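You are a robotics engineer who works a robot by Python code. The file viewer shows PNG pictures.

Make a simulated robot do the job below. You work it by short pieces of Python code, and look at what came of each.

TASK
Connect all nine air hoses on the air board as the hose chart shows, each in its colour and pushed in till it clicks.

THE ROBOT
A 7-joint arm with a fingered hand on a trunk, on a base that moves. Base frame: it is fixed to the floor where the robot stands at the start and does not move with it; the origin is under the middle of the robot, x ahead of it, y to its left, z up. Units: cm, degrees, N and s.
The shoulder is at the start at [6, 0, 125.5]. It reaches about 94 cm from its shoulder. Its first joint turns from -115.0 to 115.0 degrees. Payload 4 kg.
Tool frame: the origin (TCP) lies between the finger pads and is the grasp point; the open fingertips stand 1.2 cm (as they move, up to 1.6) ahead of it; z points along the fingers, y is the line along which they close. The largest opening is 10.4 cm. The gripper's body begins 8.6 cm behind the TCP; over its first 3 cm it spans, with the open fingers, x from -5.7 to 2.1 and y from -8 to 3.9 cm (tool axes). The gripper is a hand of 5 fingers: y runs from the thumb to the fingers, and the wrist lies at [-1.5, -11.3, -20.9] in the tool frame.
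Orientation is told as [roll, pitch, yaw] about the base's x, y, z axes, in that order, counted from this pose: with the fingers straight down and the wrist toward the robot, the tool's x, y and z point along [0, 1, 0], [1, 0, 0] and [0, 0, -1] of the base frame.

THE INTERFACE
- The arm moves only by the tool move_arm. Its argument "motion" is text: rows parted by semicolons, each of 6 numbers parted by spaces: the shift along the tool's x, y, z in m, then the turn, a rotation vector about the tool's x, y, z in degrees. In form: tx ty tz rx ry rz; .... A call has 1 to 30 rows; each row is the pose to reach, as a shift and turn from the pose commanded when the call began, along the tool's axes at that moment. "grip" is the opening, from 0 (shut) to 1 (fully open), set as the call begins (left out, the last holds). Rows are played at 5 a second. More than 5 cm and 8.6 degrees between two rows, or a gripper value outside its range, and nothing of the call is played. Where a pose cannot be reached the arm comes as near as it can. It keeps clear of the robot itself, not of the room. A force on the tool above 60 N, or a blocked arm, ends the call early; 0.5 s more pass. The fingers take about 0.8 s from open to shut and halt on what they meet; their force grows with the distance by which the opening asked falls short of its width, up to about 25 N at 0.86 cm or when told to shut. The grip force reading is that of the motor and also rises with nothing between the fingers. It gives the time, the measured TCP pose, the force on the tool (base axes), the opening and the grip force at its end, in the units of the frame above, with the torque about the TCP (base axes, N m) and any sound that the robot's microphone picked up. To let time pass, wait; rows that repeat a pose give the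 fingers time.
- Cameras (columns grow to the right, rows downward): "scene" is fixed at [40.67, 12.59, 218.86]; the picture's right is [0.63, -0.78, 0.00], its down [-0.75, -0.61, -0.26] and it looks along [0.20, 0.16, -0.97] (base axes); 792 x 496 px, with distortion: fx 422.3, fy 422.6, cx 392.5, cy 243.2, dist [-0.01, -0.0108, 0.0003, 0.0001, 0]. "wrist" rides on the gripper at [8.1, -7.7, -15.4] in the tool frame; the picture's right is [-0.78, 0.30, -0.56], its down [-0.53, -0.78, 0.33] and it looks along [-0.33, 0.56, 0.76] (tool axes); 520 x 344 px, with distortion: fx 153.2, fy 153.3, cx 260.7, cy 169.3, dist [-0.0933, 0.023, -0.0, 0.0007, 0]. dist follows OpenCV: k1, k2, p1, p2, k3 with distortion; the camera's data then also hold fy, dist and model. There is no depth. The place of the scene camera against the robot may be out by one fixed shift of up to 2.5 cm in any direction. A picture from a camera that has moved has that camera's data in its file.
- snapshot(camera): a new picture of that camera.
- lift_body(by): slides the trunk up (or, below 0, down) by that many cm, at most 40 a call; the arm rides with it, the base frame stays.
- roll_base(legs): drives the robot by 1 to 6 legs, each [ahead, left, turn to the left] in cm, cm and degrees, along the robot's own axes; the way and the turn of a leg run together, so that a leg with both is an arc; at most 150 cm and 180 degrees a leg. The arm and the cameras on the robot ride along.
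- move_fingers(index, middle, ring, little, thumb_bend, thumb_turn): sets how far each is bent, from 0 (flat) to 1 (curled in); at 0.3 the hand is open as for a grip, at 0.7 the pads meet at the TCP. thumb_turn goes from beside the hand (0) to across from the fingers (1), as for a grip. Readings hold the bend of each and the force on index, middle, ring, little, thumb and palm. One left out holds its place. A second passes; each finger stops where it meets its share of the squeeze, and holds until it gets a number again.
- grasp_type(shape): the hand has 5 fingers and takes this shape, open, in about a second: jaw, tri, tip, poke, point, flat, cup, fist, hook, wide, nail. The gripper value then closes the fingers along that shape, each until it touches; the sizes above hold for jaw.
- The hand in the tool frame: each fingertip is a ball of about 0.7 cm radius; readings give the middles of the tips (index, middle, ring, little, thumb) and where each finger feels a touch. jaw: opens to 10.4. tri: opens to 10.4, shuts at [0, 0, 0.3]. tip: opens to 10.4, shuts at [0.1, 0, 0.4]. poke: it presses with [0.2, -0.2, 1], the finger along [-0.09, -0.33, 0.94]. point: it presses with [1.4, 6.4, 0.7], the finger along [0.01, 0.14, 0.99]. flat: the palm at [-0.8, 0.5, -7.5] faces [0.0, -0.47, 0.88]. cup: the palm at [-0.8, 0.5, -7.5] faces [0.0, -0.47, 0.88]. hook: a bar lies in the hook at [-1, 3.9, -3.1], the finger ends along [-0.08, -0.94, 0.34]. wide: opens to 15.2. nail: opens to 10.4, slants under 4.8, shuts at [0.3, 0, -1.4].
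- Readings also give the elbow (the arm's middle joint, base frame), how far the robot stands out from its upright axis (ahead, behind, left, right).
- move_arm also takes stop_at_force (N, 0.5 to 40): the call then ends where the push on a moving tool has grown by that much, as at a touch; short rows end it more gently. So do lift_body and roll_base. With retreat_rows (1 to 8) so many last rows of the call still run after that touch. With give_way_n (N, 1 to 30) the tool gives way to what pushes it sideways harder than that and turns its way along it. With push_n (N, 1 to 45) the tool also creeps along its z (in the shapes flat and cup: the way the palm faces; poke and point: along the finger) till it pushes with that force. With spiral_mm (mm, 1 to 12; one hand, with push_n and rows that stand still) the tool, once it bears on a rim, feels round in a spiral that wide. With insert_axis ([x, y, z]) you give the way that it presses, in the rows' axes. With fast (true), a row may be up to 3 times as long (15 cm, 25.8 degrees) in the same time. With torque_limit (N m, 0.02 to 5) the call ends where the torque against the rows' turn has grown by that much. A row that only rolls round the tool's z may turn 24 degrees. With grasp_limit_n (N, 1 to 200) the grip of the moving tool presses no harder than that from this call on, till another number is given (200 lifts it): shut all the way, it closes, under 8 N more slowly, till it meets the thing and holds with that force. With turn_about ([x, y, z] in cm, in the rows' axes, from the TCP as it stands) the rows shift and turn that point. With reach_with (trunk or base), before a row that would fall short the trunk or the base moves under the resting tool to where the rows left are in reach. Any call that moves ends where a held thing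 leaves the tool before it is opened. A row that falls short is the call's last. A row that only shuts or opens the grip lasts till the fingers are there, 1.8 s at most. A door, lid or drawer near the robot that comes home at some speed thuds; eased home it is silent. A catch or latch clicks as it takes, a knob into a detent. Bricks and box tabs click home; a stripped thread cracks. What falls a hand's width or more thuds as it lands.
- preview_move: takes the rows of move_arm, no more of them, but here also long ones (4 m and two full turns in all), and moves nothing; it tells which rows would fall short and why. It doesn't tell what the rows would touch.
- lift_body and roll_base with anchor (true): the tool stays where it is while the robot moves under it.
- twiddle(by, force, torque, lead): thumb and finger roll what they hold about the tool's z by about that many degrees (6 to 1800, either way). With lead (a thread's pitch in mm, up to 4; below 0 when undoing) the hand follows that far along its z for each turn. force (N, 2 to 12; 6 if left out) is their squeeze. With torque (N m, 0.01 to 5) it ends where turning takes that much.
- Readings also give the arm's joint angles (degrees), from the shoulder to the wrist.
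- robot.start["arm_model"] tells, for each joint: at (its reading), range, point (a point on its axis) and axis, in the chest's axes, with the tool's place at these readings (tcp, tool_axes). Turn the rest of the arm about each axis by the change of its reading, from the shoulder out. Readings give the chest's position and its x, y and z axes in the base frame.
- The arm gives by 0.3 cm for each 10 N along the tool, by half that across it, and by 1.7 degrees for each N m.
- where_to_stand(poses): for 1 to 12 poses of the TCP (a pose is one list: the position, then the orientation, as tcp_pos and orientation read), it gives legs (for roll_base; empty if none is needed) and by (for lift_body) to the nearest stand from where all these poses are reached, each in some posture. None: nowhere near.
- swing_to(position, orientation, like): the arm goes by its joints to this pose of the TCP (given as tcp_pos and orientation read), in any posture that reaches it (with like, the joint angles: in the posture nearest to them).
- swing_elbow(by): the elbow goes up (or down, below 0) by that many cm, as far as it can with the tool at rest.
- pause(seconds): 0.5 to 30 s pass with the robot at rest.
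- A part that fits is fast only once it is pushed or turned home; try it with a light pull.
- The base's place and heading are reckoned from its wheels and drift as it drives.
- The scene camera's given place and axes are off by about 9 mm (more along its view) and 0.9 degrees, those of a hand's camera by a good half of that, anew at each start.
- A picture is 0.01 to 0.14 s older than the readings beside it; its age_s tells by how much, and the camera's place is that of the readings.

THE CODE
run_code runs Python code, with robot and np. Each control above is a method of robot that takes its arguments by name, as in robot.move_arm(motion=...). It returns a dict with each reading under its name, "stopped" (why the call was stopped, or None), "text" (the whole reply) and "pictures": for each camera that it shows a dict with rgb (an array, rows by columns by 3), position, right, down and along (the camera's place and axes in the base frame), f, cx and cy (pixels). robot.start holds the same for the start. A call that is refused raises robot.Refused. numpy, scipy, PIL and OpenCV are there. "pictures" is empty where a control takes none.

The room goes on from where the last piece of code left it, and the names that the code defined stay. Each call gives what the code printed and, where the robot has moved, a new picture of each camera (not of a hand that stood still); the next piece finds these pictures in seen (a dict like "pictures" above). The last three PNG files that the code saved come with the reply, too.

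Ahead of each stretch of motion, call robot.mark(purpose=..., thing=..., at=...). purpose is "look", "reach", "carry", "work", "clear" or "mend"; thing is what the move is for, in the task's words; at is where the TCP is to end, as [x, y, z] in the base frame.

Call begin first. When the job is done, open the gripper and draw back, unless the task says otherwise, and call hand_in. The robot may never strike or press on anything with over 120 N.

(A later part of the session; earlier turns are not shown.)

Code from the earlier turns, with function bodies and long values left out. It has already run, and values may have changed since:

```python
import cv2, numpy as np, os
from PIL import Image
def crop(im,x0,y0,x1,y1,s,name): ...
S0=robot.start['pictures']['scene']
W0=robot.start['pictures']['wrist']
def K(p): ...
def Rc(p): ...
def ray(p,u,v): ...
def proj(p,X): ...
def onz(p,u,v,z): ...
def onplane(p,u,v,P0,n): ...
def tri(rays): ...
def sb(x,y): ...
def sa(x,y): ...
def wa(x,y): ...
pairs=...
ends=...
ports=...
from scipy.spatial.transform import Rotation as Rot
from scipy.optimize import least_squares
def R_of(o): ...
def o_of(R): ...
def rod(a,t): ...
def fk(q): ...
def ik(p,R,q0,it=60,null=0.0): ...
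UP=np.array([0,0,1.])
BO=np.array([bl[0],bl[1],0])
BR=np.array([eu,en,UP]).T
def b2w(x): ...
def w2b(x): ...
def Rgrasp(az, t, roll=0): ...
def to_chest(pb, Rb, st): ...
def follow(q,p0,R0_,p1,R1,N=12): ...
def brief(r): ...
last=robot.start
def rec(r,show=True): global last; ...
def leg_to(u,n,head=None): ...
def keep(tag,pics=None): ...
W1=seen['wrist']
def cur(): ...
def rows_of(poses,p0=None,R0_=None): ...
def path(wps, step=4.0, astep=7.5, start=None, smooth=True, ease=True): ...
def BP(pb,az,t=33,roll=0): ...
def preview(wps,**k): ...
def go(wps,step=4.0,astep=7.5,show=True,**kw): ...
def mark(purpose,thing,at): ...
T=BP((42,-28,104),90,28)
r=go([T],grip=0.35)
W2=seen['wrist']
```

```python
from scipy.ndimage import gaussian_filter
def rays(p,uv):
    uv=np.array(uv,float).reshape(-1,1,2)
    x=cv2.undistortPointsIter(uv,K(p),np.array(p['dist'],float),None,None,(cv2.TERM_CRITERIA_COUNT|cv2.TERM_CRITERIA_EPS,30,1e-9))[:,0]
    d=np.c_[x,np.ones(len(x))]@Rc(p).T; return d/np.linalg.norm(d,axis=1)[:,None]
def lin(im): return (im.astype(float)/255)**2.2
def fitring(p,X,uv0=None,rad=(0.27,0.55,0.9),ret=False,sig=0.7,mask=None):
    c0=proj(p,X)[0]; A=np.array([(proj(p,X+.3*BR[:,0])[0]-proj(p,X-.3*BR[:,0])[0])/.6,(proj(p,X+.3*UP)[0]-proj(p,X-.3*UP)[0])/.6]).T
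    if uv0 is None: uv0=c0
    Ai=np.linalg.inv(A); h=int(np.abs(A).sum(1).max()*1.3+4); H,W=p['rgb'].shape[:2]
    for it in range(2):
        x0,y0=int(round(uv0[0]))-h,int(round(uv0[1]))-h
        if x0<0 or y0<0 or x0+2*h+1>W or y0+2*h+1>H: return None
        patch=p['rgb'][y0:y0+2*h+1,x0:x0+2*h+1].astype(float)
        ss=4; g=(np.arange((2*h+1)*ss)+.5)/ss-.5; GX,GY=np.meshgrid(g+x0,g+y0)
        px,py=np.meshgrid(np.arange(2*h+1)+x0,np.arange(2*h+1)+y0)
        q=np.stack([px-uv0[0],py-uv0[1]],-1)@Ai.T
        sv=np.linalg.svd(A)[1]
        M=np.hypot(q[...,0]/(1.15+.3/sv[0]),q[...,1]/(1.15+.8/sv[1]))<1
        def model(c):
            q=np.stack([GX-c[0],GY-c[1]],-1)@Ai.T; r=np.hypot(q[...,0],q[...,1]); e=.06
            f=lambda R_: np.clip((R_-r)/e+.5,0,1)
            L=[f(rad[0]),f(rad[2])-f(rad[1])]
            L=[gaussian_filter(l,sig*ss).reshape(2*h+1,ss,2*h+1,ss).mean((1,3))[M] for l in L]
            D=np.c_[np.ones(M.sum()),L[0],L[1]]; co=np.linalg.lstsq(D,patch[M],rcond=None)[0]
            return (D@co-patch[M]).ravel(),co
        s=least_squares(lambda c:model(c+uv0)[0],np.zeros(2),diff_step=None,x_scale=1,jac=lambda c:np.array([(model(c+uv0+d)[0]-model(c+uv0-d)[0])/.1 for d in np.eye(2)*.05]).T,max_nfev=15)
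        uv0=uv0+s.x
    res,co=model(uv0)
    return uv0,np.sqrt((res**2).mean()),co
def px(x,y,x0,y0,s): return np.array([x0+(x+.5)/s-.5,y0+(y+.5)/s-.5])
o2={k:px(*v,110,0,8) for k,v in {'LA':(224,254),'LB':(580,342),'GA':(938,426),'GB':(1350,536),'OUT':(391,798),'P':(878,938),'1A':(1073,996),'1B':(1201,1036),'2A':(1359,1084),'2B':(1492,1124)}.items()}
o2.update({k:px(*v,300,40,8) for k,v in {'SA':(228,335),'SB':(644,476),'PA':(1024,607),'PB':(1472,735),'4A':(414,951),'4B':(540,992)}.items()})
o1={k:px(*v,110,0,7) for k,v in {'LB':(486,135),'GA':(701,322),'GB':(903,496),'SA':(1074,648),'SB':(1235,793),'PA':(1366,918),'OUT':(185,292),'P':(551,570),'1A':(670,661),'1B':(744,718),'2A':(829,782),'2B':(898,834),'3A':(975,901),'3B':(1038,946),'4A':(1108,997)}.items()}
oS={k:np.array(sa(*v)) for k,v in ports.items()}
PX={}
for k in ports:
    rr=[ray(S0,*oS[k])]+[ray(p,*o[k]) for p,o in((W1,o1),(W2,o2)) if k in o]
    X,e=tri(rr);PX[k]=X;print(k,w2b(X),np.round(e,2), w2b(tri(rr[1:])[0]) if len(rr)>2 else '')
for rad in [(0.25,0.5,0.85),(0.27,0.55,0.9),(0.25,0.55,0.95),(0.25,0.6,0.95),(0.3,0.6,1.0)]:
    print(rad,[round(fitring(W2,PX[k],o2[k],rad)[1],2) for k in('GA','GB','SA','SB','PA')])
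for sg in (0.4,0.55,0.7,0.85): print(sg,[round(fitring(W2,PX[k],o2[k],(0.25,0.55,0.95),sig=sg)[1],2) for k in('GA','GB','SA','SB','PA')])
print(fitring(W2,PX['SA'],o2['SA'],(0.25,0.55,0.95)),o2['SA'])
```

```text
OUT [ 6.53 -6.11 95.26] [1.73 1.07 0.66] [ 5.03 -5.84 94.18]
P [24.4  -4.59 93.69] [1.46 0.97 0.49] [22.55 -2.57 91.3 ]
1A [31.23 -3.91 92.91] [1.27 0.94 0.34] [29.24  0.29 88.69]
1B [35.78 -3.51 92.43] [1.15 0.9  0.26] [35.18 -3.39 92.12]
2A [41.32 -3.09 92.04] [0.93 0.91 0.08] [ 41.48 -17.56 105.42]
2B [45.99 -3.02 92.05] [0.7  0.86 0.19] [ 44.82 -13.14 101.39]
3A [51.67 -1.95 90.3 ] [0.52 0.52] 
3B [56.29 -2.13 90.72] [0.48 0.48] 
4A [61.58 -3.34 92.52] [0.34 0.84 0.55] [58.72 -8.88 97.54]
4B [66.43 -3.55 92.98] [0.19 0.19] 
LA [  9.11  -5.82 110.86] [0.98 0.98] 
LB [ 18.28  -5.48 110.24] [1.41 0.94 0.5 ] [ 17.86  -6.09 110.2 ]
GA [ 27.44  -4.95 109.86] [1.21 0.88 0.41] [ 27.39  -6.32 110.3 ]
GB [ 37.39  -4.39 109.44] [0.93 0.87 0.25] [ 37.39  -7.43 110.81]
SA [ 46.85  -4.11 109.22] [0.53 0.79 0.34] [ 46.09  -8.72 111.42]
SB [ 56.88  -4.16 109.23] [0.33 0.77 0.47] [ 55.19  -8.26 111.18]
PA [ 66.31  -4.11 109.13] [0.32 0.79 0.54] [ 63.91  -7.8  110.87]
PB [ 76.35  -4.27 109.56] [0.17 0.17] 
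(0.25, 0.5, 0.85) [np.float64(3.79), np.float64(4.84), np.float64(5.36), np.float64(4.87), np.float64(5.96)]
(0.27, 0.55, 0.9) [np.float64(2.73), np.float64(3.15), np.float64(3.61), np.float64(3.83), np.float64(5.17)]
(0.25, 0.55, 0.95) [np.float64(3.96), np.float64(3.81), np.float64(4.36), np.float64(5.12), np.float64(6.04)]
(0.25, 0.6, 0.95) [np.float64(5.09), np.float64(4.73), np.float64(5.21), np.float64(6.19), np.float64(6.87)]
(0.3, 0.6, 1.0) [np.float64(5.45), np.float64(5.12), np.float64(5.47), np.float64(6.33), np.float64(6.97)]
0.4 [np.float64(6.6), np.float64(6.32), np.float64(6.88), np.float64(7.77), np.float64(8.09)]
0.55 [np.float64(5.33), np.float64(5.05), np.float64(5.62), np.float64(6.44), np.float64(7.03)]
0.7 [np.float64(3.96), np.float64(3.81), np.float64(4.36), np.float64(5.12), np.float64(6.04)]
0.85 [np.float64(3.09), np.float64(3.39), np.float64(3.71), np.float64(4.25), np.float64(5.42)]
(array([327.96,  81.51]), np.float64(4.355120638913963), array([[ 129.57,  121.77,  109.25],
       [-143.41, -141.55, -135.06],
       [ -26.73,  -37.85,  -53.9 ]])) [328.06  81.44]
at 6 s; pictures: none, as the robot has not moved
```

```python
CAMP=np.array([8.1,-7.7,-15.4])
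def toolpose(e): return np.array(e['r']['tcp_pos'],float),R_of(e['r']['orientation'])
def rv(v): return Rot.from_rotvec(np.radians(v)).as_matrix()
PN=list(ports); LOW=['P','1A','1B','2A','2B','3A','3B','4A','4B']; HIGH=['LA','LB','GA','GB','SA','SB','PA','PB']
COL=['B1L','B1R','Y1L','Y1R','Y2L','Y2R','Y3L','Y3R','B2L','B2R','B3L','B3R','Y4L','Y4R','B4L','B4R','RL','RR']
# parameters (board frame = true frame of the model; stand poses map odometry frame -> board frame)
par={'wp':np.zeros(3),'wr':np.zeros(3),'sp':np.zeros(3),'sr':np.zeros(3),'st0':np.zeros(3),'st1':np.zeros(3),
 'uP':np.array([25.5]),'v':np.array([32.3,4.5,9.7]),'c':np.array([9.0,10.0,19.3]),'low':np.array([-4.5,94.]),'high':np.array([-4.5,109.5]),'out':np.array([7.,-5,95.]),'zc':np.array([86.2])}
for k,(a,b) in ends.items():
    par[k+'L']=w2b(onz(S0,*sb(*a),86.2))[:2];par[k+'R']=w2b(onz(S0,*sb(*b),86.2))[:2]
def point(k,P=None):
    P=P or par
    if k=='OUT': return P['out']
    if k=='P': return np.r_[P['uP'],P['low']]
    if k in LOW: return np.r_[P['v'][0]+P['v'][1]*(k[1]=='B')+P['v'][2]*(int(k[0])-1),P['low']]
    if k in HIGH: return np.r_[P['c'][0]+P['c'][1]*(k[1]=='B')+P['c'][2]*'LGSP'.index(k[0]),P['high']]
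    return np.r_[P[k],P['zc']]
def standT(s,P=None):
    P=P or par; v=P['st%d'%s]; R=rv([0,0,v[2]]); c=np.array([40,-20,0.])
    return R@BR.T, c+R@(-BR.T@BO-c)+np.array([v[0],v[1],0])   # X_board = A@X_odo + b
def camB(p,s,P=None,kind='wrist',d=None):
    P=P or par; q=dict(p); R=Rc(p); o=np.array(p['position'],float)
    if kind=='wrist':
        o=o+R@P['wp']; R=R@rv(P['wr']); A,b=standT(s,P); o=A@o+b; R=A@R
        if d is not None: o=o+d[:3]; R=rv(d[3:])@R
    else:
        o=w2b(o)+P['sp']; R=BR.T@R@rv(P['sr'])
    q['position']=o;q['right'],q['down'],q['along']=R.T; return q
VIEWS=[]
def addview(p,s,obs,kind='wrist',w=1.):
    VIEWS.append(dict(p=p,s=s,obs=obs,kind=kind,w=w)); 
    if kind=='wrist': par['d%d'%(len(VIEWS)-1)]=np.zeros(6)
def ref(p,o,sig=.85):
    out={}
    for k,uv in o.items():
        f=fitring(p,PX[k],uv,(0.27,0.53,0.88),sig=sig)
        out[k]=f[0] if f is not None and np.linalg.norm(f[0]-uv)<.7 else uv
    return out
oSr=ref(S0,oS,.7);o1r=ref(W1,o1);o2r=ref(W2,o2)
for k,(a,b) in ends.items(): oSr[k+'L']=np.array(sb(*a));oSr[k+'R']=np.array(sb(*b))
o0={k:np.array(wa(*b)) for k,(a,b) in pairs.items() if k in COL}
o1r.update({k:px(*v,80,110,6) for k,v in {'Y1L':(332,106),'B1L':(613,188),'Y2R':(630,416),'Y3R':(712,534),'B2L':(351,470),'B3L':(172,540),'B4L':(171,717),'RL':(357,887),'Y4R':(670,846),'B2R':(1251,859),'B3R':(1190,941),'B4R':(1215,1088),'RR':(1308,1160)}.items()})
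o2r.update({k:px(*v,110,130,6) for k,v in {'Y1L':(371,402),'B1L':(723,396),'Y2R':(825,750),'Y3R':(989,924),'B2L':(453,950),'B3L':(225,1138)}.items()})
addview(S0,0,oSr,'scene');addview(W0,0,o0);addview(W1,1,o1r);addview(W2,1,o2r)
def solve(free=None,verbose=True):
    keys=free or list(par); sizes=[len(par[k]) for k in keys]; x0=np.concatenate([par[k] for k in keys])
    def unp(x):
        P=dict(par);i=0
        for k,n in zip(keys,sizes): P[k]=x[i:i+n];i+=n
        return P
    act=[i for i,V in enumerate(VIEWS) if free is None or 'd%d'%i in keys]
    def res(x,det=False):
        P=unp(x);r=[];D=[]
        for i in act:
            V=VIEWS[i]; c=camB(V['p'],V['s'],P,V['kind'],P.get('d%d'%i)); ks=list(V['obs'])
            if ks:
                e=proj(c,np.array([point(k,P) for k in ks]))-np.array([V['obs'][k] for k in ks]); D.append((i,ks,e))
                sg=np.array([.15 if k in PN else .35 for k in ks])/V['w']
                r.append((e/sg[:,None]).ravel())
            if V['kind']=='wrist': r.append(P['d%d'%i]/np.array([.04]*3+[.06]*3))
        r+= [P['wp']/.35,P['wr']/.4,P['sp']/1.5,P['sr']/.7]
        r+= [P[k]/np.array([1.5,1.5,1.5]) for k in P if k.startswith('st')]
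        r.append(np.array([P['low'][0]+4.5])/.3)
        if 'extra' in globals(): r.append(extra(P))
        return D if det else np.concatenate(r)
    s=least_squares(res,x0,loss='soft_l1',f_scale=2.,x_scale='jac',max_nfev=40); par.update(unp(s.x))
    if verbose:
        C=np.linalg.pinv(s.jac.T@s.jac);sd=np.sqrt(np.diag(C));i=0
        for k,n in zip(keys,sizes):
            if k not in COL and not k.startswith('d'): print(k,par[k],'+-',sd[i:i+n])
            i+=n
        for i,ks,e in res(s.x,True): print(i,'rms',np.sqrt((e**2).mean()).round(2),'worst',ks[np.abs(e).max(1).argmax()],np.abs(e).max().round(2),par.get('d%d'%i))
solve()
print({k:point(k) for k in ['B1L','Y1L','OUT','P','1A','2A']})
```

```text
wp [-0.14  0.21  0.81] +- [0.23 0.33 0.33]
wr [-0.16  0.84  0.05] +- [0.15 0.11 0.18]
sp [-0.23  0.96 -0.61] +- [0.9  0.59 0.45]
sr [-0.46  0.18  0.08] +- [0.19 0.11 0.04]
st0 [ 0.03  1.53 -0.21] +- [0.91 0.47 0.26]
st1 [ 0.2   1.31 -0.72] +- [0.89 0.52 0.22]
uP [25.83] +- [0.89]
v [32.58  4.38  9.64] +- [0.89 0.03 0.05]
c [ 9.66  9.71 18.84] +- [0.9  0.05 0.1 ]
low [-4.64 94.23] +- [0.3  0.32]
high [ -4.72 109.62] +- [0.3  0.26]
out [ 7.51 -4.72 94.25] +- [0.9  0.31 0.33]
zc [87.1] +- [0.36]
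0 rms 0.2 worst B2L 0.95 None
1 rms 0.2 worst RR 0.39 [ 0.    0.   -0.01 -0.    0.01 -0.  ]
2 rms 0.17 worst Y2R 0.46 [ 0.02 -0.01  0.01  0.   -0.01  0.02]
3 rms 0.11 worst B2L 0.28 [-0.02  0.01 -0.    0.   -0.01 -0.03]
{'B1L': array([ 35.52, -21.24,  87.1 ]), 'Y1L': array([ 23.21, -26.  ,  87.1 ]), 'OUT': array([ 7.51, -4.72, 94.25]), 'P': array([25.83, -4.64, 94.23]), '1A': array([32.58, -4.64, 94.23]), '2A': array([42.22, -4.64, 94.23])}
at 6 s; pictures: none, as the robot has not moved
```

```python
STAND=1
def B2O(x):
    A,b=standT(STAND); return A.T@(np.array(x,float)-b)
def O2B(x,s=None):
    A,b=standT(STAND if s is None else s); return A@np.array(x,float)+b
def PO(pb,Rb): return B2O(pb),standT(STAND)[0].T@Rb
def BP(pb,az,t=40,roll=0): return PO(pb,Rgrasp(az,t,roll))
def curB():
    p,R=cur(); return O2B(p),standT(STAND)[0]@R
def brief(r):
    ks=['t','stopped','width','grasp_force','finger forces','joint angles']
    A=standT(STAND)[0]
    extra=[k for k in r if k not in robot.start and k not in ('pictures','text') and not k.startswith('joints allow')]
    print(' | '.join(f"{k}={r.get(k)}" for k in ks if k in r),{k:r[k] for k in extra})
    print('   tcpB',O2B(r['tcp_pos']),'F(u,n,z)',A@np.array(r['contact_force']),'T',A@np.array(r['ft_torque']))
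def SC(p=None): return camB(p or seen['scene'],0,kind='scene')
def WC(p=None,s=None): return camB(p or seen['wrist'],STAND if s is None else s)
def view(c,center,half,s,name=None,marks=(),lines=()):
    H,W=c['rgb'].shape[:2]
    if np.ndim(half)==0: half=(half,half)
    x0=int(np.clip(center[0]-half[0],0,W-2*half[0]));y0=int(np.clip(center[1]-half[1],0,H-2*half[1]))
    im=cv2.resize(np.ascontiguousarray(c['rgb'][y0:y0+2*half[1],x0:x0+2*half[0]]),None,fx=s,fy=s,interpolation=cv2.INTER_CUBIC)
    f=lambda uv:(int(round(((uv[0]-x0+.5)*s-.5)*16)),int(round(((uv[1]-y0+.5)*s-.5)*16)))
    for uv in marks: cv2.circle(im,f(uv),3*16,(255,0,255),1,cv2.LINE_AA,4)
    for L in lines:
        for a,b in zip(L[:-1],L[1:]): cv2.line(im,f(a),f(b),(0,255,0),1,cv2.LINE_AA,4)
    if name: Image.fromarray(im).save(name); print(name,'origin',x0,y0,'scale',s)
    return im
c=SC(S0); 
a=onz(c,*sb(678,281),87.1);b=onz(c,*sb(760,262),87.1);print(a,b,np.degrees(np.arctan2(-(a-b)[0],(a-b)[1])))
c=WC(W2)
a=onz(c,*px(652,378,110,130,6),87.1);b=onz(c,*px(790,415,110,130,6),87.1);print(a,b,np.degrees(np.arctan2(-(a-b)[0],(a-b)[1])))
T=BP((36.2,-21.3,93),95,40)
mark('reach','blue hose plug',T[0])
r=go([T],grip=0.3);print(r['fingertips'],r['bend'])
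```

```text
[ 32.74 -21.4   87.1 ] [ 39.53 -21.13  87.1 ] 92.32243907361597
[ 32.66 -21.49  87.1 ] [ 38.24 -21.11  87.1 ] 93.90332354729334
t=7.8 | stopped=None | width=2.82 | grasp_force=0.1 | finger forces=[0.0, 0.1, 0.1, 0.1, 0.0, 0.0] | joint angles=[20.0, 68.6, -4.3, 81.8, 89.7, 50.5, -87.4] {}
   tcpB [ 36.1  -21.28  92.97] F(u,n,z) [ 0.7   0.57 -0.3 ] T [ 0.01 -0.01  0.01]
   miss [-0.1   0.02 -0.03] 0.34
[[-0.07, 2.21, 0.34], [-0.84, -0.34, -4.74], [-2.59, -0.68, -5.5], [-3.74, -0.81, -6.24], [0.01, -2.34, 0.34]] [0.58, 0.93, 0.95, 0.96, 0.59, 1.0]
at 8 s; pictures: scene, wrist
```

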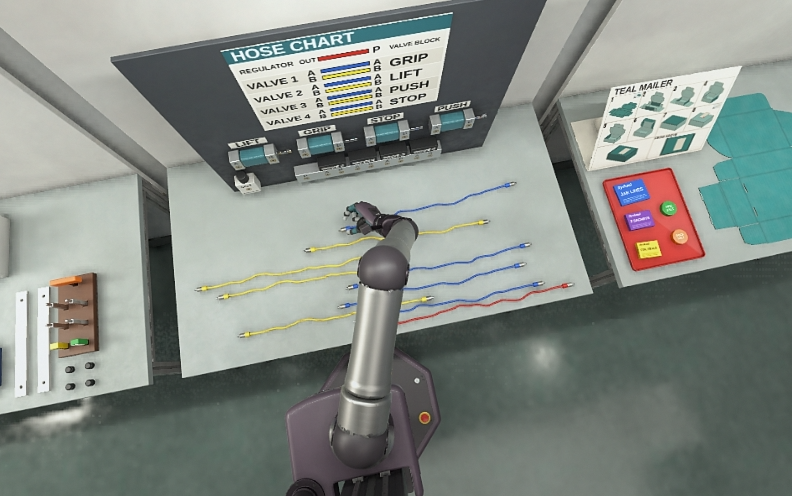

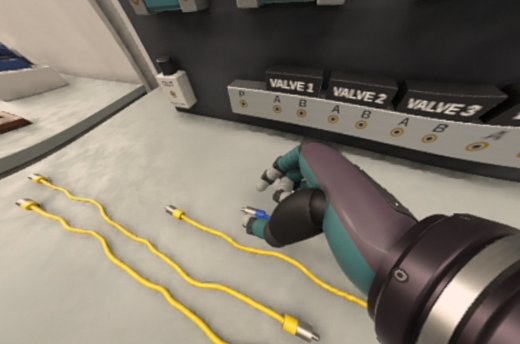

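```python
keep('app2');W3=seen['wrist']
def fitport(c,k,sig=.85,uv0=None):
    global BR
    sv=BR; BR=np.eye(3)
    try: return fitring(c,point(k),uv0,(0.27,0.53,0.88),sig=sig)
    finally: BR=sv
def autoports(c,names=None,tol=2.0,verbose=True):
    out={}
    for k in names or PN:
        if (point(k)-c['position'])@c['along']<3: continue
        d=(point(k)-c['position'])@Rc(c)
        if np.hypot(d[0],d[1])/d[2]>2.3: continue
        uv=proj(c,point(k))[0]
        try: f=fitport(c,k)
        except Exception as e: f=None
        if f is None: continue
        ok=np.linalg.norm(f[0]-uv)<tol and f[1]<7 and f[2][2,0]-f[2][2,2]>14 and f[2][1].mean()<-40
        if verbose: print(k,(f[0]-uv).round(2),round(f[1],1),'ok' if ok else 'REJ',end='; ')
        if ok: out[k]=f[0]
    if verbose: print()
    return out
c=WC();o3=autoports(c)
pB,RB=curB();tips=[pB+RB@np.array(t) for t in last['fingertips']]
def circ(c,X,r):
    d=X-c['position'];d/=np.linalg.norm(d);e1=np.cross(d,[.3,.2,1]);e1/=np.linalg.norm(e1);e2=np.cross(d,e1)
    return proj(c,[X+r*(np.cos(a)*e1+np.sin(a)*e2) for a in np.linspace(0,2*np.pi,25)])
view(c,(265,200),(50,45),14,'a.png',marks=list(proj(c,[point('B1L')]+tips)),lines=[circ(c,tips[0],.7),circ(c,tips[4],.7)])
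view(c,(290,310),(40,32),14,'b.png',marks=list(proj(c,[point('Y2R')])))
view(c,(110,200),(100,35),8,'c.png',marks=list(proj(c,[point(k) for k in('Y1L','Y2L','Y3L')])));
```

```text
OUT [0.51 0.59] 4.9 ok; P [0.76 1.11] 3.3 ok; 1A [0.93 1.33] 3.3 ok; 1B [0.93 1.39] 3.4 ok; 2A [0.96 1.56] 3.6 ok; 2B [0.91 1.67] 5.8 ok; 3A [0.93 1.79] 4.6 REJ; 3B [0.9  1.89] 5.5 REJ; 4A [1.21 2.05] 6.3 REJ; 
a.png origin 215 155 scale 14
b.png origin 250 278 scale 14
c.png origin 10 165 scale 8
at 8 s; pictures: a.png, b.png, c.png
```

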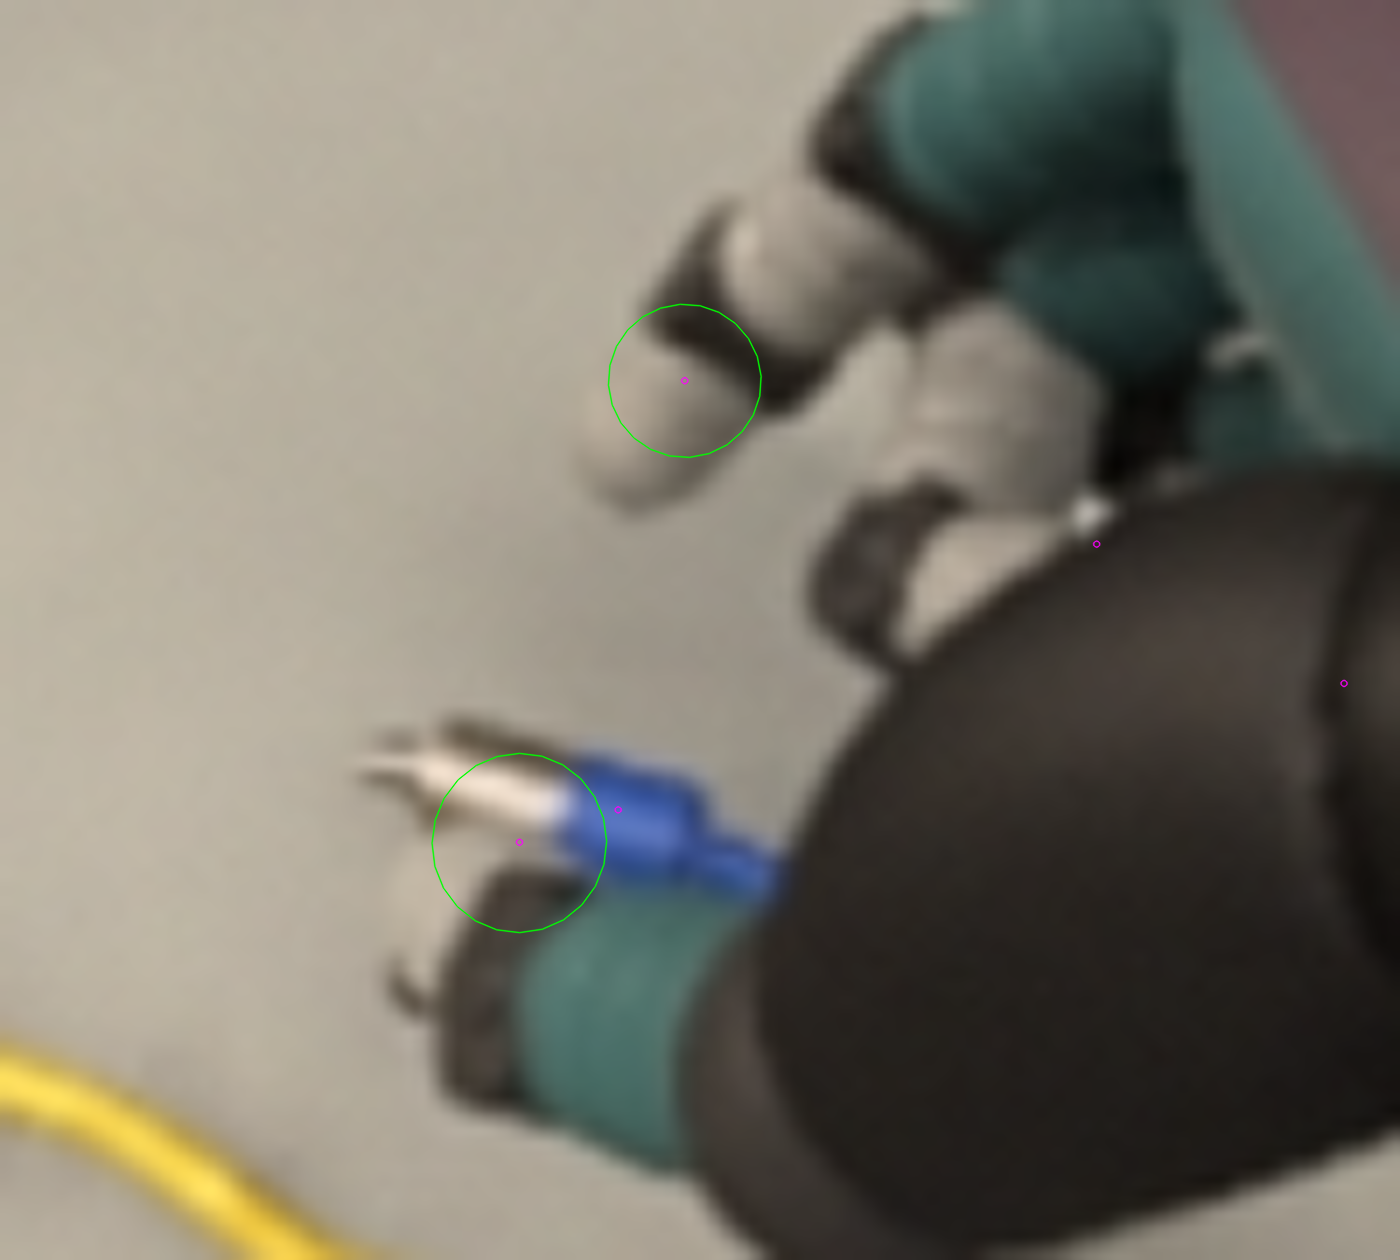

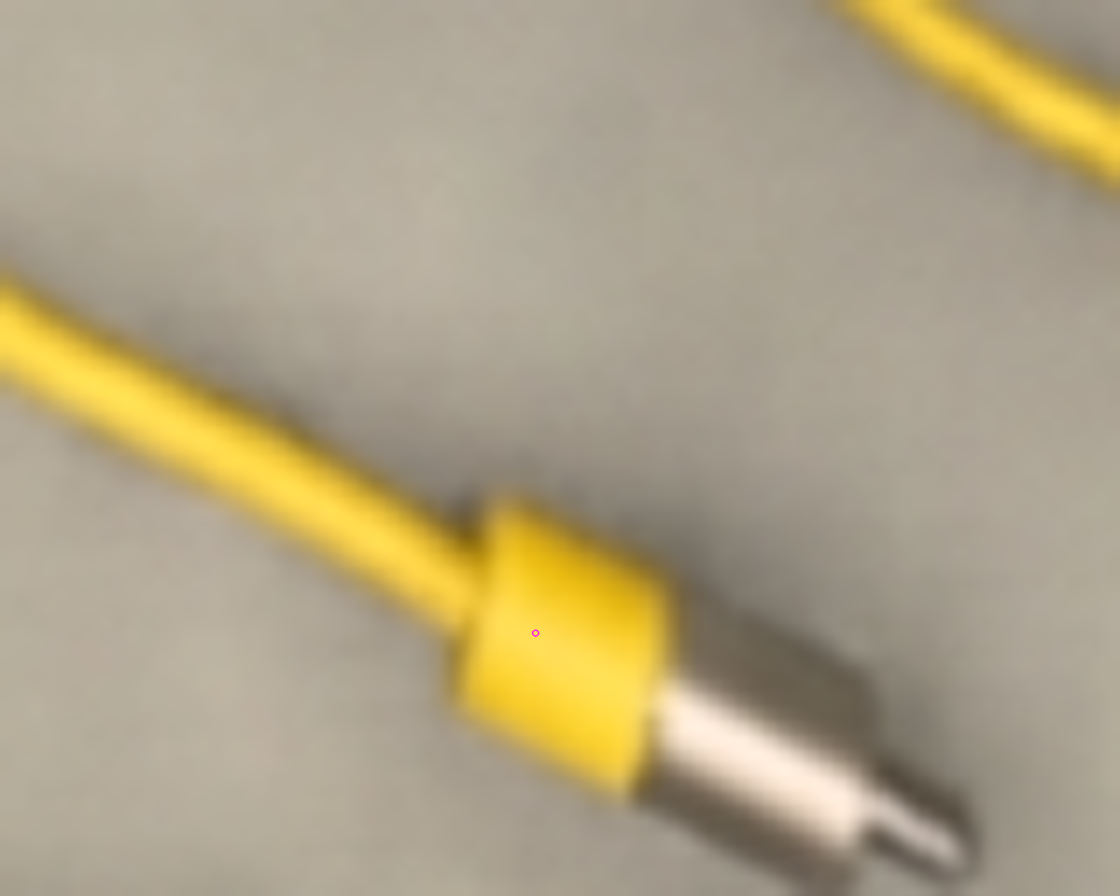

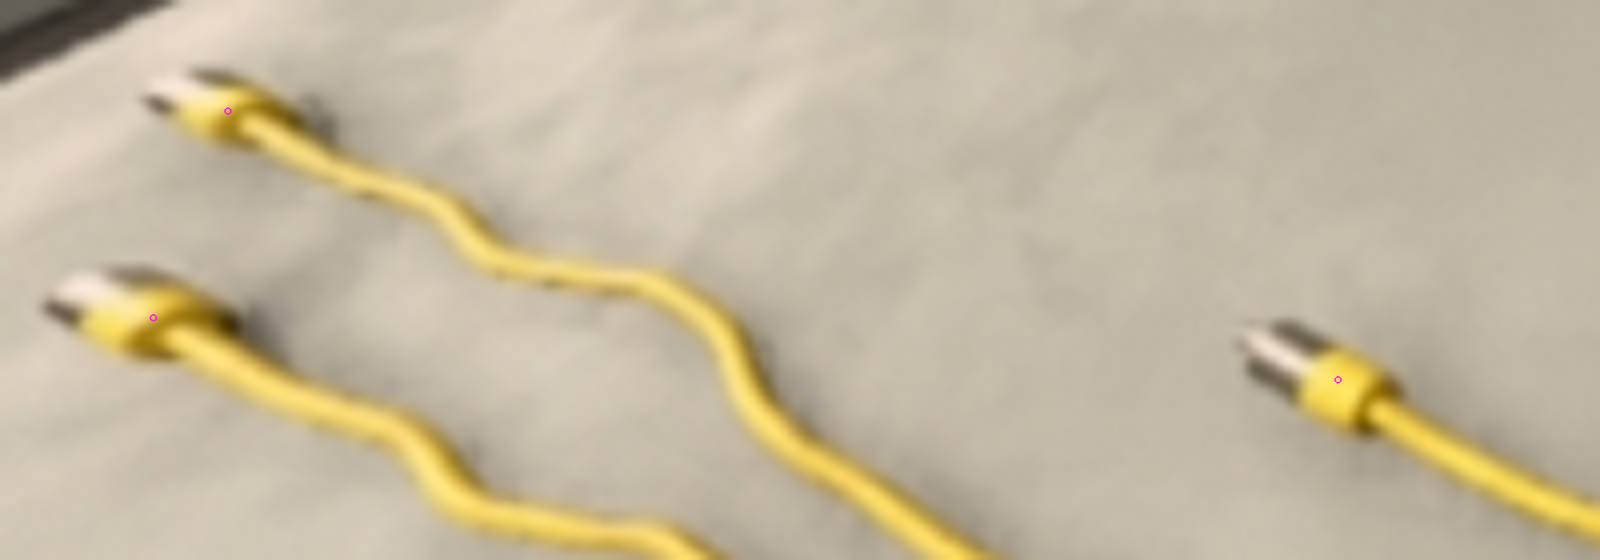

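```python
o3=autoports(WC(),tol=3,verbose=False)
o3.update({'B1L':px(637,818,215,155,14),'Y2R':px(563,648,250,278,14),'Y1L':px(1345,390,10,165,8),'Y2L':px(232,114,10,165,8),'Y3L':px(152,321,10,165,8)})
addview(W3,1,o3)
solve()
c=WC();pB,RB=curB();tips=[pB+RB@np.array(t) for t in last['fingertips']]
print(proj(c,[tips[0],tips[4]]),px(645,445,215,155,14),px(465,895,215,155,14))
print(point('B1L'),pB)
```

```text
wp [0.01 0.03 1.37] +- [0.22 0.31 0.23]
wr [-0.18  0.72 -0.13] +- [0.13 0.1  0.16]
sp [-0.13  1.15 -0.62] +- [0.89 0.51 0.42]
sr [-0.61  0.21  0.07] +- [0.17 0.1  0.04]
st0 [-0.09  1.27 -0.34] +- [0.9  0.42 0.24]
st1 [ 0.22  0.83 -0.88] +- [0.89 0.46 0.19]
uP [25.87] +- [0.88]
v [32.64  4.39  9.67] +- [0.88 0.02 0.04]
c [ 9.66  9.73 18.9 ] +- [0.89 0.05 0.09]
low [-4.62 93.71] +- [0.3  0.24]
high [ -4.66 109.16] +- [0.3  0.19]
out [ 7.53 -4.74 93.8 ] +- [0.89 0.3  0.25]
zc [86.62] +- [0.29]
0 rms 0.2 worst B2L 0.93 None
1 rms 0.19 worst RR 0.38 [-0.    0.    0.    0.02  0.01 -0.  ]
2 rms 0.19 worst Y2R 0.68 [ 0.   -0.01  0.   -0.    0.02  0.04]
3 rms 0.13 worst Y2R 0.51 [ 0.03 -0.02 -0.03 -0.06 -0.   -0.08]
4 rms 0.13 worst Y2R 0.35 [-0.03  0.03  0.03  0.04 -0.04  0.02]
[[262.58 183.51]
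 [250.12 217.77]] [260.61 186.32] [247.75 218.46]
[ 35.61 -21.21  86.62] [ 36.11 -21.74  92.97]
at 8 s; pictures: none, as the robot has not moved
```

```python
PINCH=np.array([0,-0.03,0.36])
def GP(pinch,az,t=40,roll=0):
    R=Rgrasp(az,t,roll); return PO(np.array(pinch,float)-R@PINCH,R)
def pinchB():
    p,R=curB(); return p+R@PINCH
T=GP((35.6,-21.2,88.2),93.5)
mark('reach','blue hose plug',T[0])
r=go([T],step=2.5);print(r['fingertips'],r['bend'],pinchB())
def showhand(extra=(),name='a.png',half=(45,35),s=16):
    c=WC();pB,RB=curB();tips=[pB+RB@np.array(t) for t in last['fingertips']]
    view(c,(255,200),half,s,name,marks=list(proj(c,list(extra)+[tips[0],tips[4]])),lines=[circ(c,tips[0],.7),circ(c,tips[4],.7)])
```

```text
t=8.8 | stopped=None | width=2.82 | grasp_force=0.1 | finger forces=[0.1, 0.0, 0.0, 0.0, 0.0, 0.0] | joint angles=[20.4, 75.0, -2.8, 77.5, 92.1, 48.0, -89.9] {}
   tcpB [ 35.94 -21.15  88.28] F(u,n,z) [ 0.49 -0.76  0.2 ] T [ 0.01 -0.   -0.02]
   miss [ 0.11  0.01 -0.2 ] 0.28
[[-0.07, 2.21, 0.34], [-0.84, -0.34, -4.74], [-2.59, -0.68, -5.5], [-3.74, -0.81, -6.24], [0.01, -2.34, 0.34]] [0.58, 0.93, 0.95, 0.96, 0.59, 1.0] [ 35.72 -21.19  88.  ]
at 9 s; pictures: scene, wrist
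```

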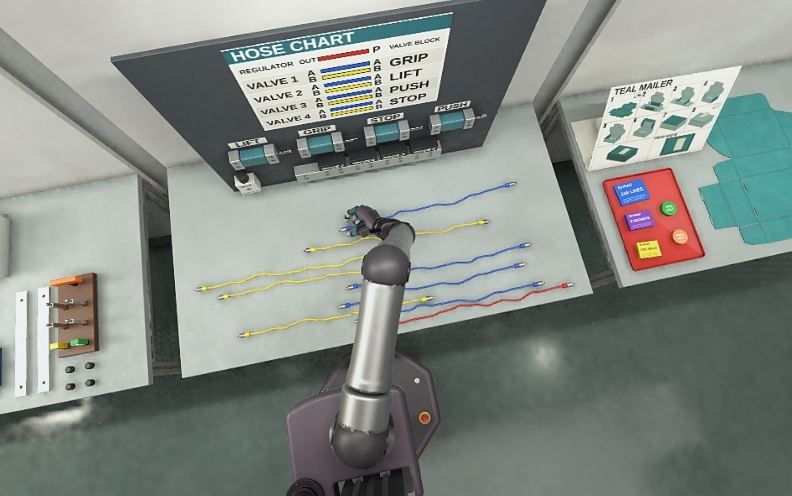

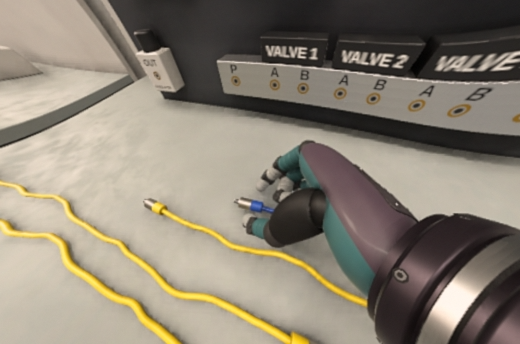

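```python
keep('app3');W4=seen['wrist']
showhand([point('B1L')]);o4=autoports(WC(),tol=3)
view(WC(),proj(WC(),point('Y1L'))[0],(30,25),14,'b.png',marks=list(proj(WC(),[point('Y1L')])));
view(SC(),proj(SC(),point('B1L'))[0],(30,25),16,'c.png',marks=list(proj(SC(),[point('B1L'),pinchB()])));
```

```text
a.png origin 210 165 scale 16
OUT [-0.02  0.17] 6.1 ok; P [-0.59  0.05] 3.8 ok; 1A [-0.8   0.11] 3.7 ok; 1B [-0.92  0.12] 4.4 ok; 2A [-1.23  0.06] 4.2 ok; 2B [-1.38  0.07] 5.2 ok; 3A [-1.76  0.07] 5.6 ok; 3B [-2.23  0.11] 7.2 REJ; 
b.png origin 128 183 scale 14
c.png origin 317 202 scale 16
at 9 s; pictures: a.png, b.png, c.png
```

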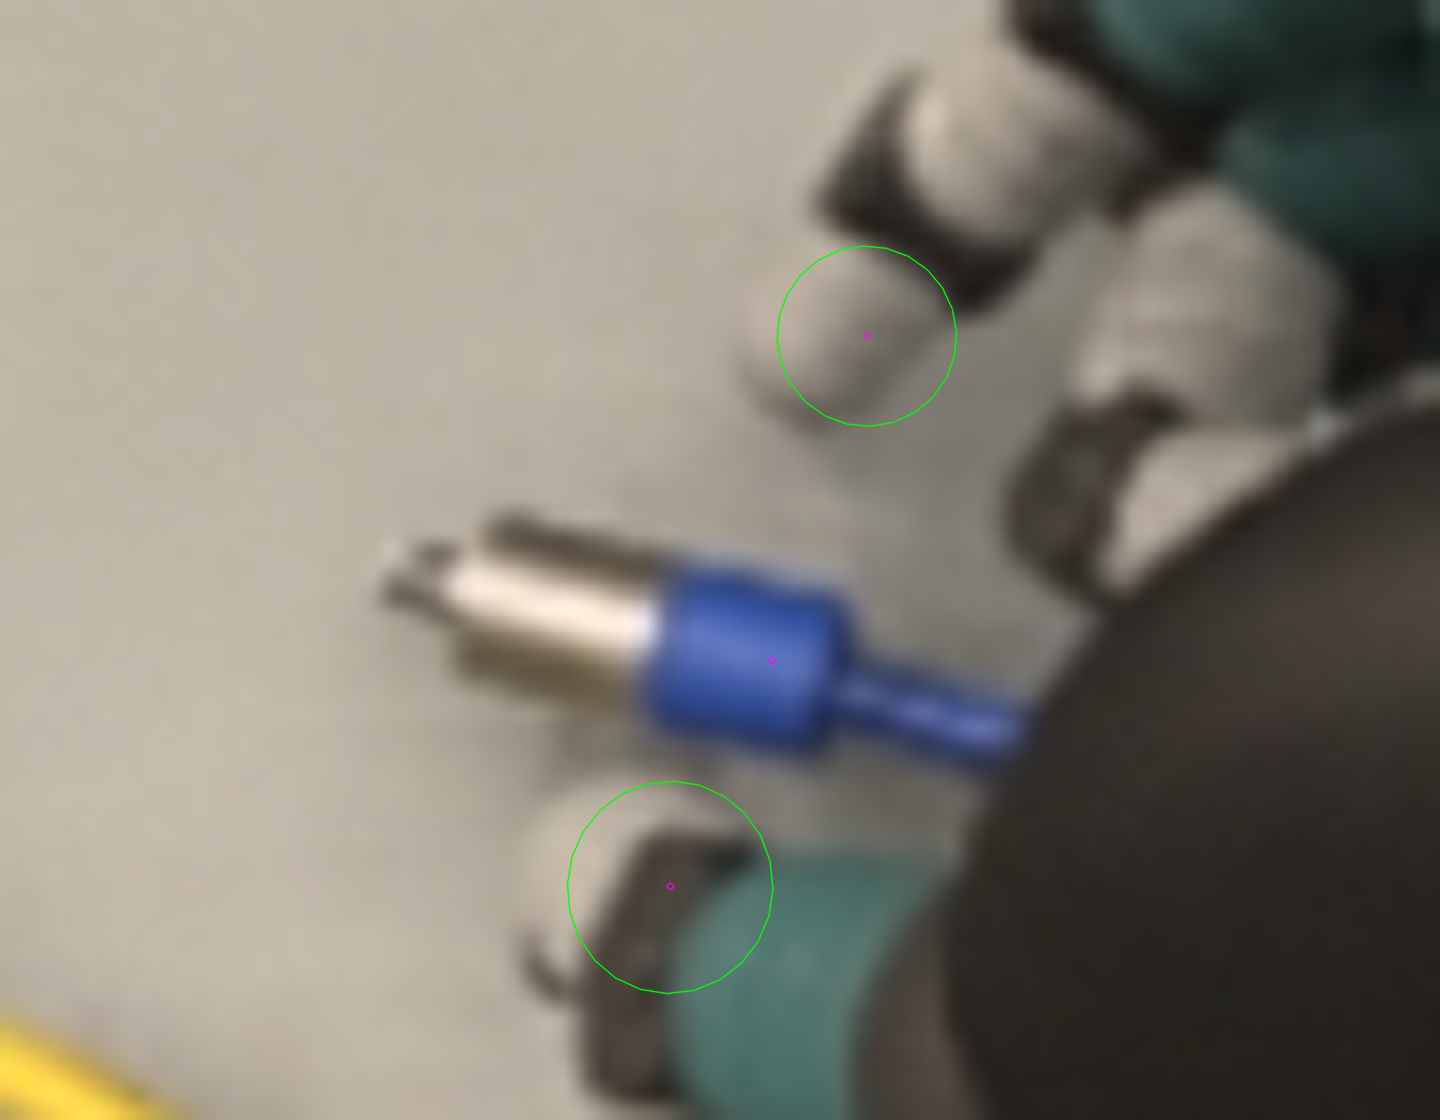

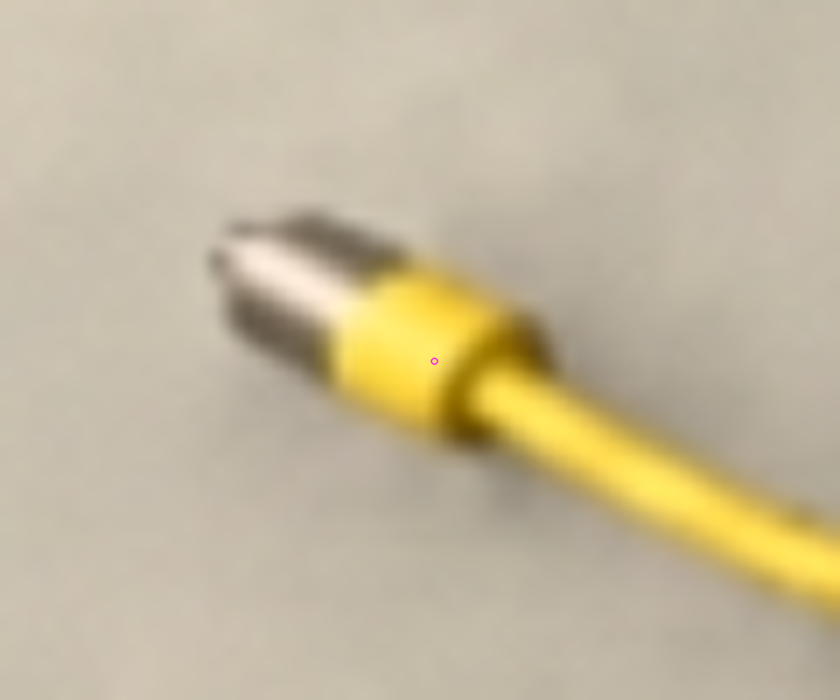

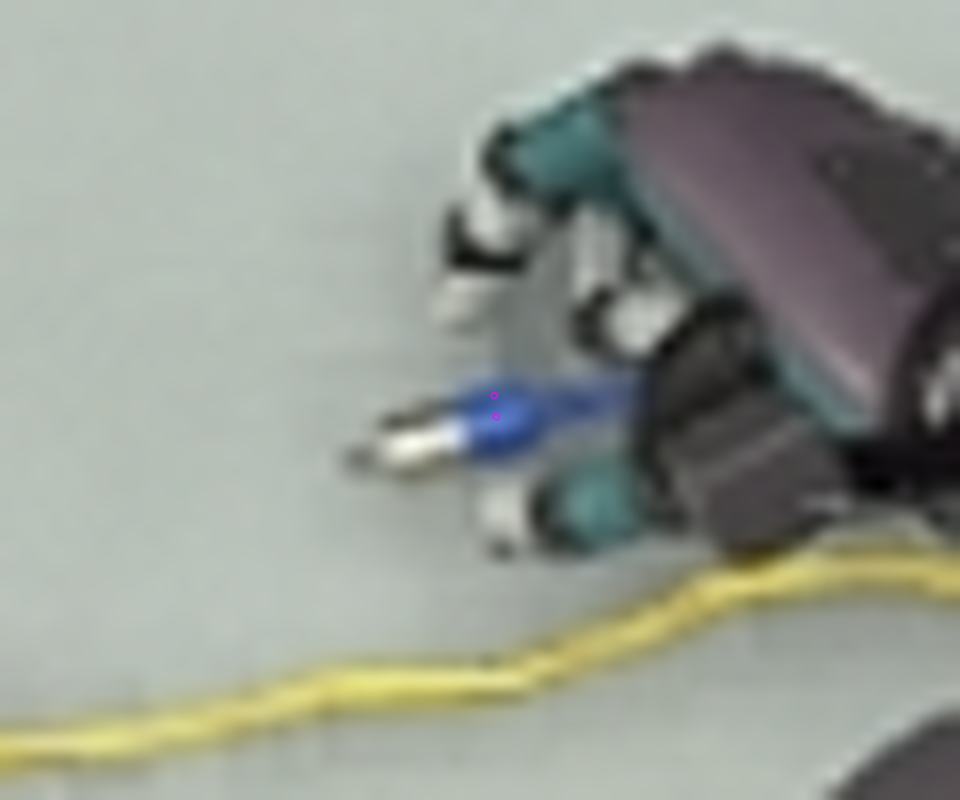

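```python
o4.update({'B1L':px(748,660,210,165,16),'Y1L':px(440,355,128,183,14)})
addview(W4,1,o4)
def delta(ds,R=None,**kw):
    # ds: list of shifts in board axes, from the commanded pose
    pB,RB=curB(); rows=[]
    for i,d in enumerate(ds):
        t=RB.T@np.array(d,float)[:3]/100; w=RB.T@np.array(d[3:6],float) if len(d)>3 else np.zeros(3)
        rows.append(' '.join(f'{v:.5f}' for v in t)+' '+' '.join(f'{v:.3f}' for v in w))
    show=kw.pop('show',True)
    if 'axis' in kw: kw['insert_axis']=[float(v) for v in RB.T@np.array(kw.pop('axis'),float)]
    return rec(robot.move_arm(motion='; '.join(rows),**kw),show)
mark('reach','blue hose plug',GP((35.7,-21.2,86.6),93.5)[0])
zs=[.35,.65]+list(np.arange(.8,2.45,.14))
r=delta([(0,0,-z) for z in zs],stop_at_force=2.0);print(r['text'],pinchB())
```

```text
t=11.1 | stopped=stopped in row 9: the force on the tool changed by as much as was asked; the commanded pose now lies on the row's line, as far along as the tool got | width=2.98 | grasp_force=0.2 | finger forces=[0.0, 0.0, 0.1, 0.1, 0.1, 0.0] | joint angles=[20.6, 76.8, -2.4, 76.1, 92.3, 47.7, -90.5] {'stopped in row 9': "the force on the tool changed by as much as was asked; the commanded pose now lies on the row's line, as far along as the tool got"}
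   tcpB [ 35.99 -20.9   87.16] F(u,n,z) [-0.55  0.2   0.4 ] T [0.01 0.02 0.02]
t: 11.1
tcp_pos: [62.77, 48.71, 87.16]
orientation: [39.7, 0.2, 54.6]
contact_force: [-0.3, 0.5, 0.4]
ft_torque: [0.02, 0.01, 0.02]
width: 2.98
grasp_force: 0.2
shape: tip
bend: [0.58, 0.93, 0.95, 0.96, 0.58, 1.0]
finger forces: [0.0, 0.0, 0.1, 0.1, 0.1, 0.0]
fingertips: [[-0.07, 2.21, 0.34], [-0.84, -0.34, -4.74], [-2.59, -0.68, -5.5], [-3.74, -0.81, -6.24], [0.02, -2.38, 0.27]]
joint angles: [20.6, 76.8, -2.4, 76.1, 92.3, 47.7, -90.5]
elbow: [53.37, 23.91, 133.47]
joints allow a turn about the tool's z of: [150.0, -80.0]
trunk travel left (down, up): [-83.6, 15.4]
robot x, y, heading: [20.2, 1.84, 51.1]
stands out: [67.7, 27.6, 27.6, 27.6]
chest position: [20.36, 2.17, 125.61]
chest axes: [[0.6277, 0.7785, -0.002], [-0.7785, 0.6277, 0.0], [0.0013, 0.0015, 1.0]]
stopped in row 9: the force on the tool changed by as much as was asked; the commanded pose now lies on the row's line, as far along as the tool got [ 35.76 -20.95  86.88]
at 11 s; pictures: scene, wrist
```

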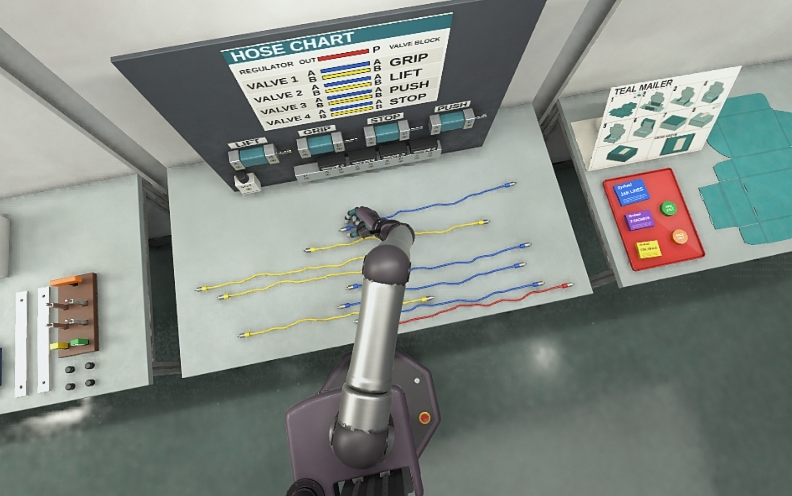

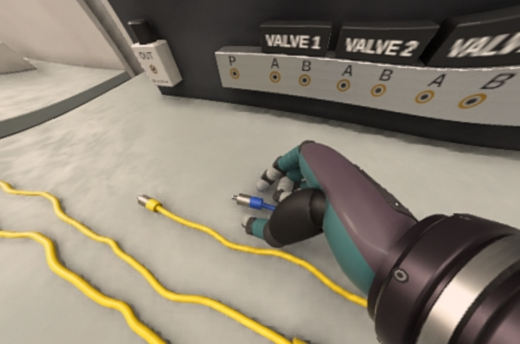

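```python
keep('touch');W5=seen['wrist']
showhand([point('B1L')]);o5=autoports(WC(),tol=3.5)
addview(W5,1,o5)
import inspect
par['fs']=np.zeros(1)
_camB=camB
def camB(p,s,P=None,kind='wrist',d=None):
    q=_camB(p,s,P,kind,d)
    if kind=='wrist':
        k=1+(P or par)['fs'][0]/100; q['f']=p['f']*k; q['fy']=p['fy']*k
    return q
DSIG=np.array([.08]*3+[.12]*3)
def solve(free=None,verbose=True):
    keys=free or list(par); sizes=[len(par[k]) for k in keys]; x0=np.concatenate([par[k] for k in keys])
    def unp(x):
        P=dict(par);i=0
        for k,n in zip(keys,sizes): P[k]=x[i:i+n];i+=n
        return P
    act=[i for i,V in enumerate(VIEWS) if free is None or 'd%d'%i in keys]
    def res(x,det=False):
        P=unp(x);r=[];D=[]
        for i in act:
            V=VIEWS[i]; c=camB(V['p'],V['s'],P,V['kind'],P.get('d%d'%i)); ks=list(V['obs'])
            if ks:
                e=proj(c,np.array([point(k,P) for k in ks]))-np.array([V['obs'][k] for k in ks]); D.append((i,ks,e))
                sg=np.array([.12 if k in PN else .35 for k in ks])/V['w']
                r.append((e/sg[:,None]).ravel())
            if V['kind']=='wrist': r.append(P['d%d'%i]/DSIG)
        r+= [P['wp']/np.array([.35,.35,.6]),P['wr']/.4,P['sp']/1.5,P['sr']/.7,P['fs']/.7]
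        r+= [P[k]/np.array([1.5,1.5,1.5]) for k in P if k.startswith('st')]
        r.append(np.array([P['low'][0]+4.6,P['uP'][0]-25.87])/.02)
        r.append(np.array([P['zc'][0]-86.75])/.15)
        if 'extra' in globals(): r.append(extra(P))
        return D if det else np.concatenate(r)
    s=least_squares(res,x0,loss='soft_l1',f_scale=2.,x_scale='jac',max_nfev=40); par.update(unp(s.x))
    if verbose:
        C=np.linalg.pinv(s.jac.T@s.jac);sd=np.sqrt(np.diag(C));i=0
        for k,n in zip(keys,sizes):
            if k not in COL and not k.startswith('d'): print(k,par[k],'+-',sd[i:i+n])
            i+=n
        for i,ks,e in res(s.x,True): print(i,'rms',np.sqrt((e**2).mean()).round(2),'worst',ks[np.abs(e).max(1).argmax()],np.abs(e).max().round(2),par.get('d%d'%i))
solve();print(point('B1L'),pinchB())
```

```text
a.png origin 210 165 scale 16
OUT [0.81 0.86] 5.1 ok; P [0.16 0.89] 3.5 ok; 1A [-0.19  1.04] 3.9 ok; 1B [-0.45  1.08] 4.6 ok; 2A [-0.99  1.11] 5.1 ok; 2B [-1.37  1.16] 5.5 ok; 3A [-2.11  1.24] 6.6 ok; 3B [-3.39  1.46] 8.6 REJ; 
wp [-0.04 -0.03  1.15] +- [0.23 0.3  0.24]
wr [-0.18  0.76 -0.07] +- [0.15 0.11 0.18]
sp [-0.02  0.99 -0.33] +- [0.22 0.4  0.47]
sr [-0.57  0.17  0.06] +- [0.17 0.09 0.03]
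st0 [ 0.04  1.06 -0.25] +- [0.39 0.37 0.29]
st1 [ 0.33  0.86 -0.79] +- [0.19 0.38 0.2 ]
uP [25.87] +- [0.02]
v [32.66  4.39  9.68] +- [0.04 0.02 0.04]
c [ 9.63  9.75 18.93] +- [0.07 0.04 0.07]
low [-4.6  93.83] +- [0.02 0.15]
high [ -4.65 109.3 ] +- [0.06 0.13]
out [ 7.48 -4.68 93.88] +- [0.08 0.05 0.15]
zc [86.7] +- [0.14]
fs [0.08] +- [0.16]
0 rms 0.2 worst B2L 0.96 None
1 rms 0.19 worst RR 0.38 [ 0.    0.   -0.01  0.03  0.02 -0.  ]
2 rms 0.19 worst Y2R 0.67 [ 0.04 -0.05  0.03  0.    0.02  0.03]
3 rms 0.13 worst Y2R 0.56 [ 0.    0.   -0.07 -0.05 -0.   -0.1 ]
4 rms 0.18 worst B1L 0.62 [-0.12  0.09 -0.04  0.04 -0.06  0.01]
5 rms 0.13 worst Y1L 0.34 [ 0.07  0.01  0.01 -0.05 -0.02  0.  ]
6 rms 0.03 worst 2A 0.05 [-0.01 -0.04  0.1   0.06 -0.03  0.03]
[ 35.62 -21.25  86.7 ] [ 35.87 -20.93  86.88]
at 11 s; pictures: a.png
```

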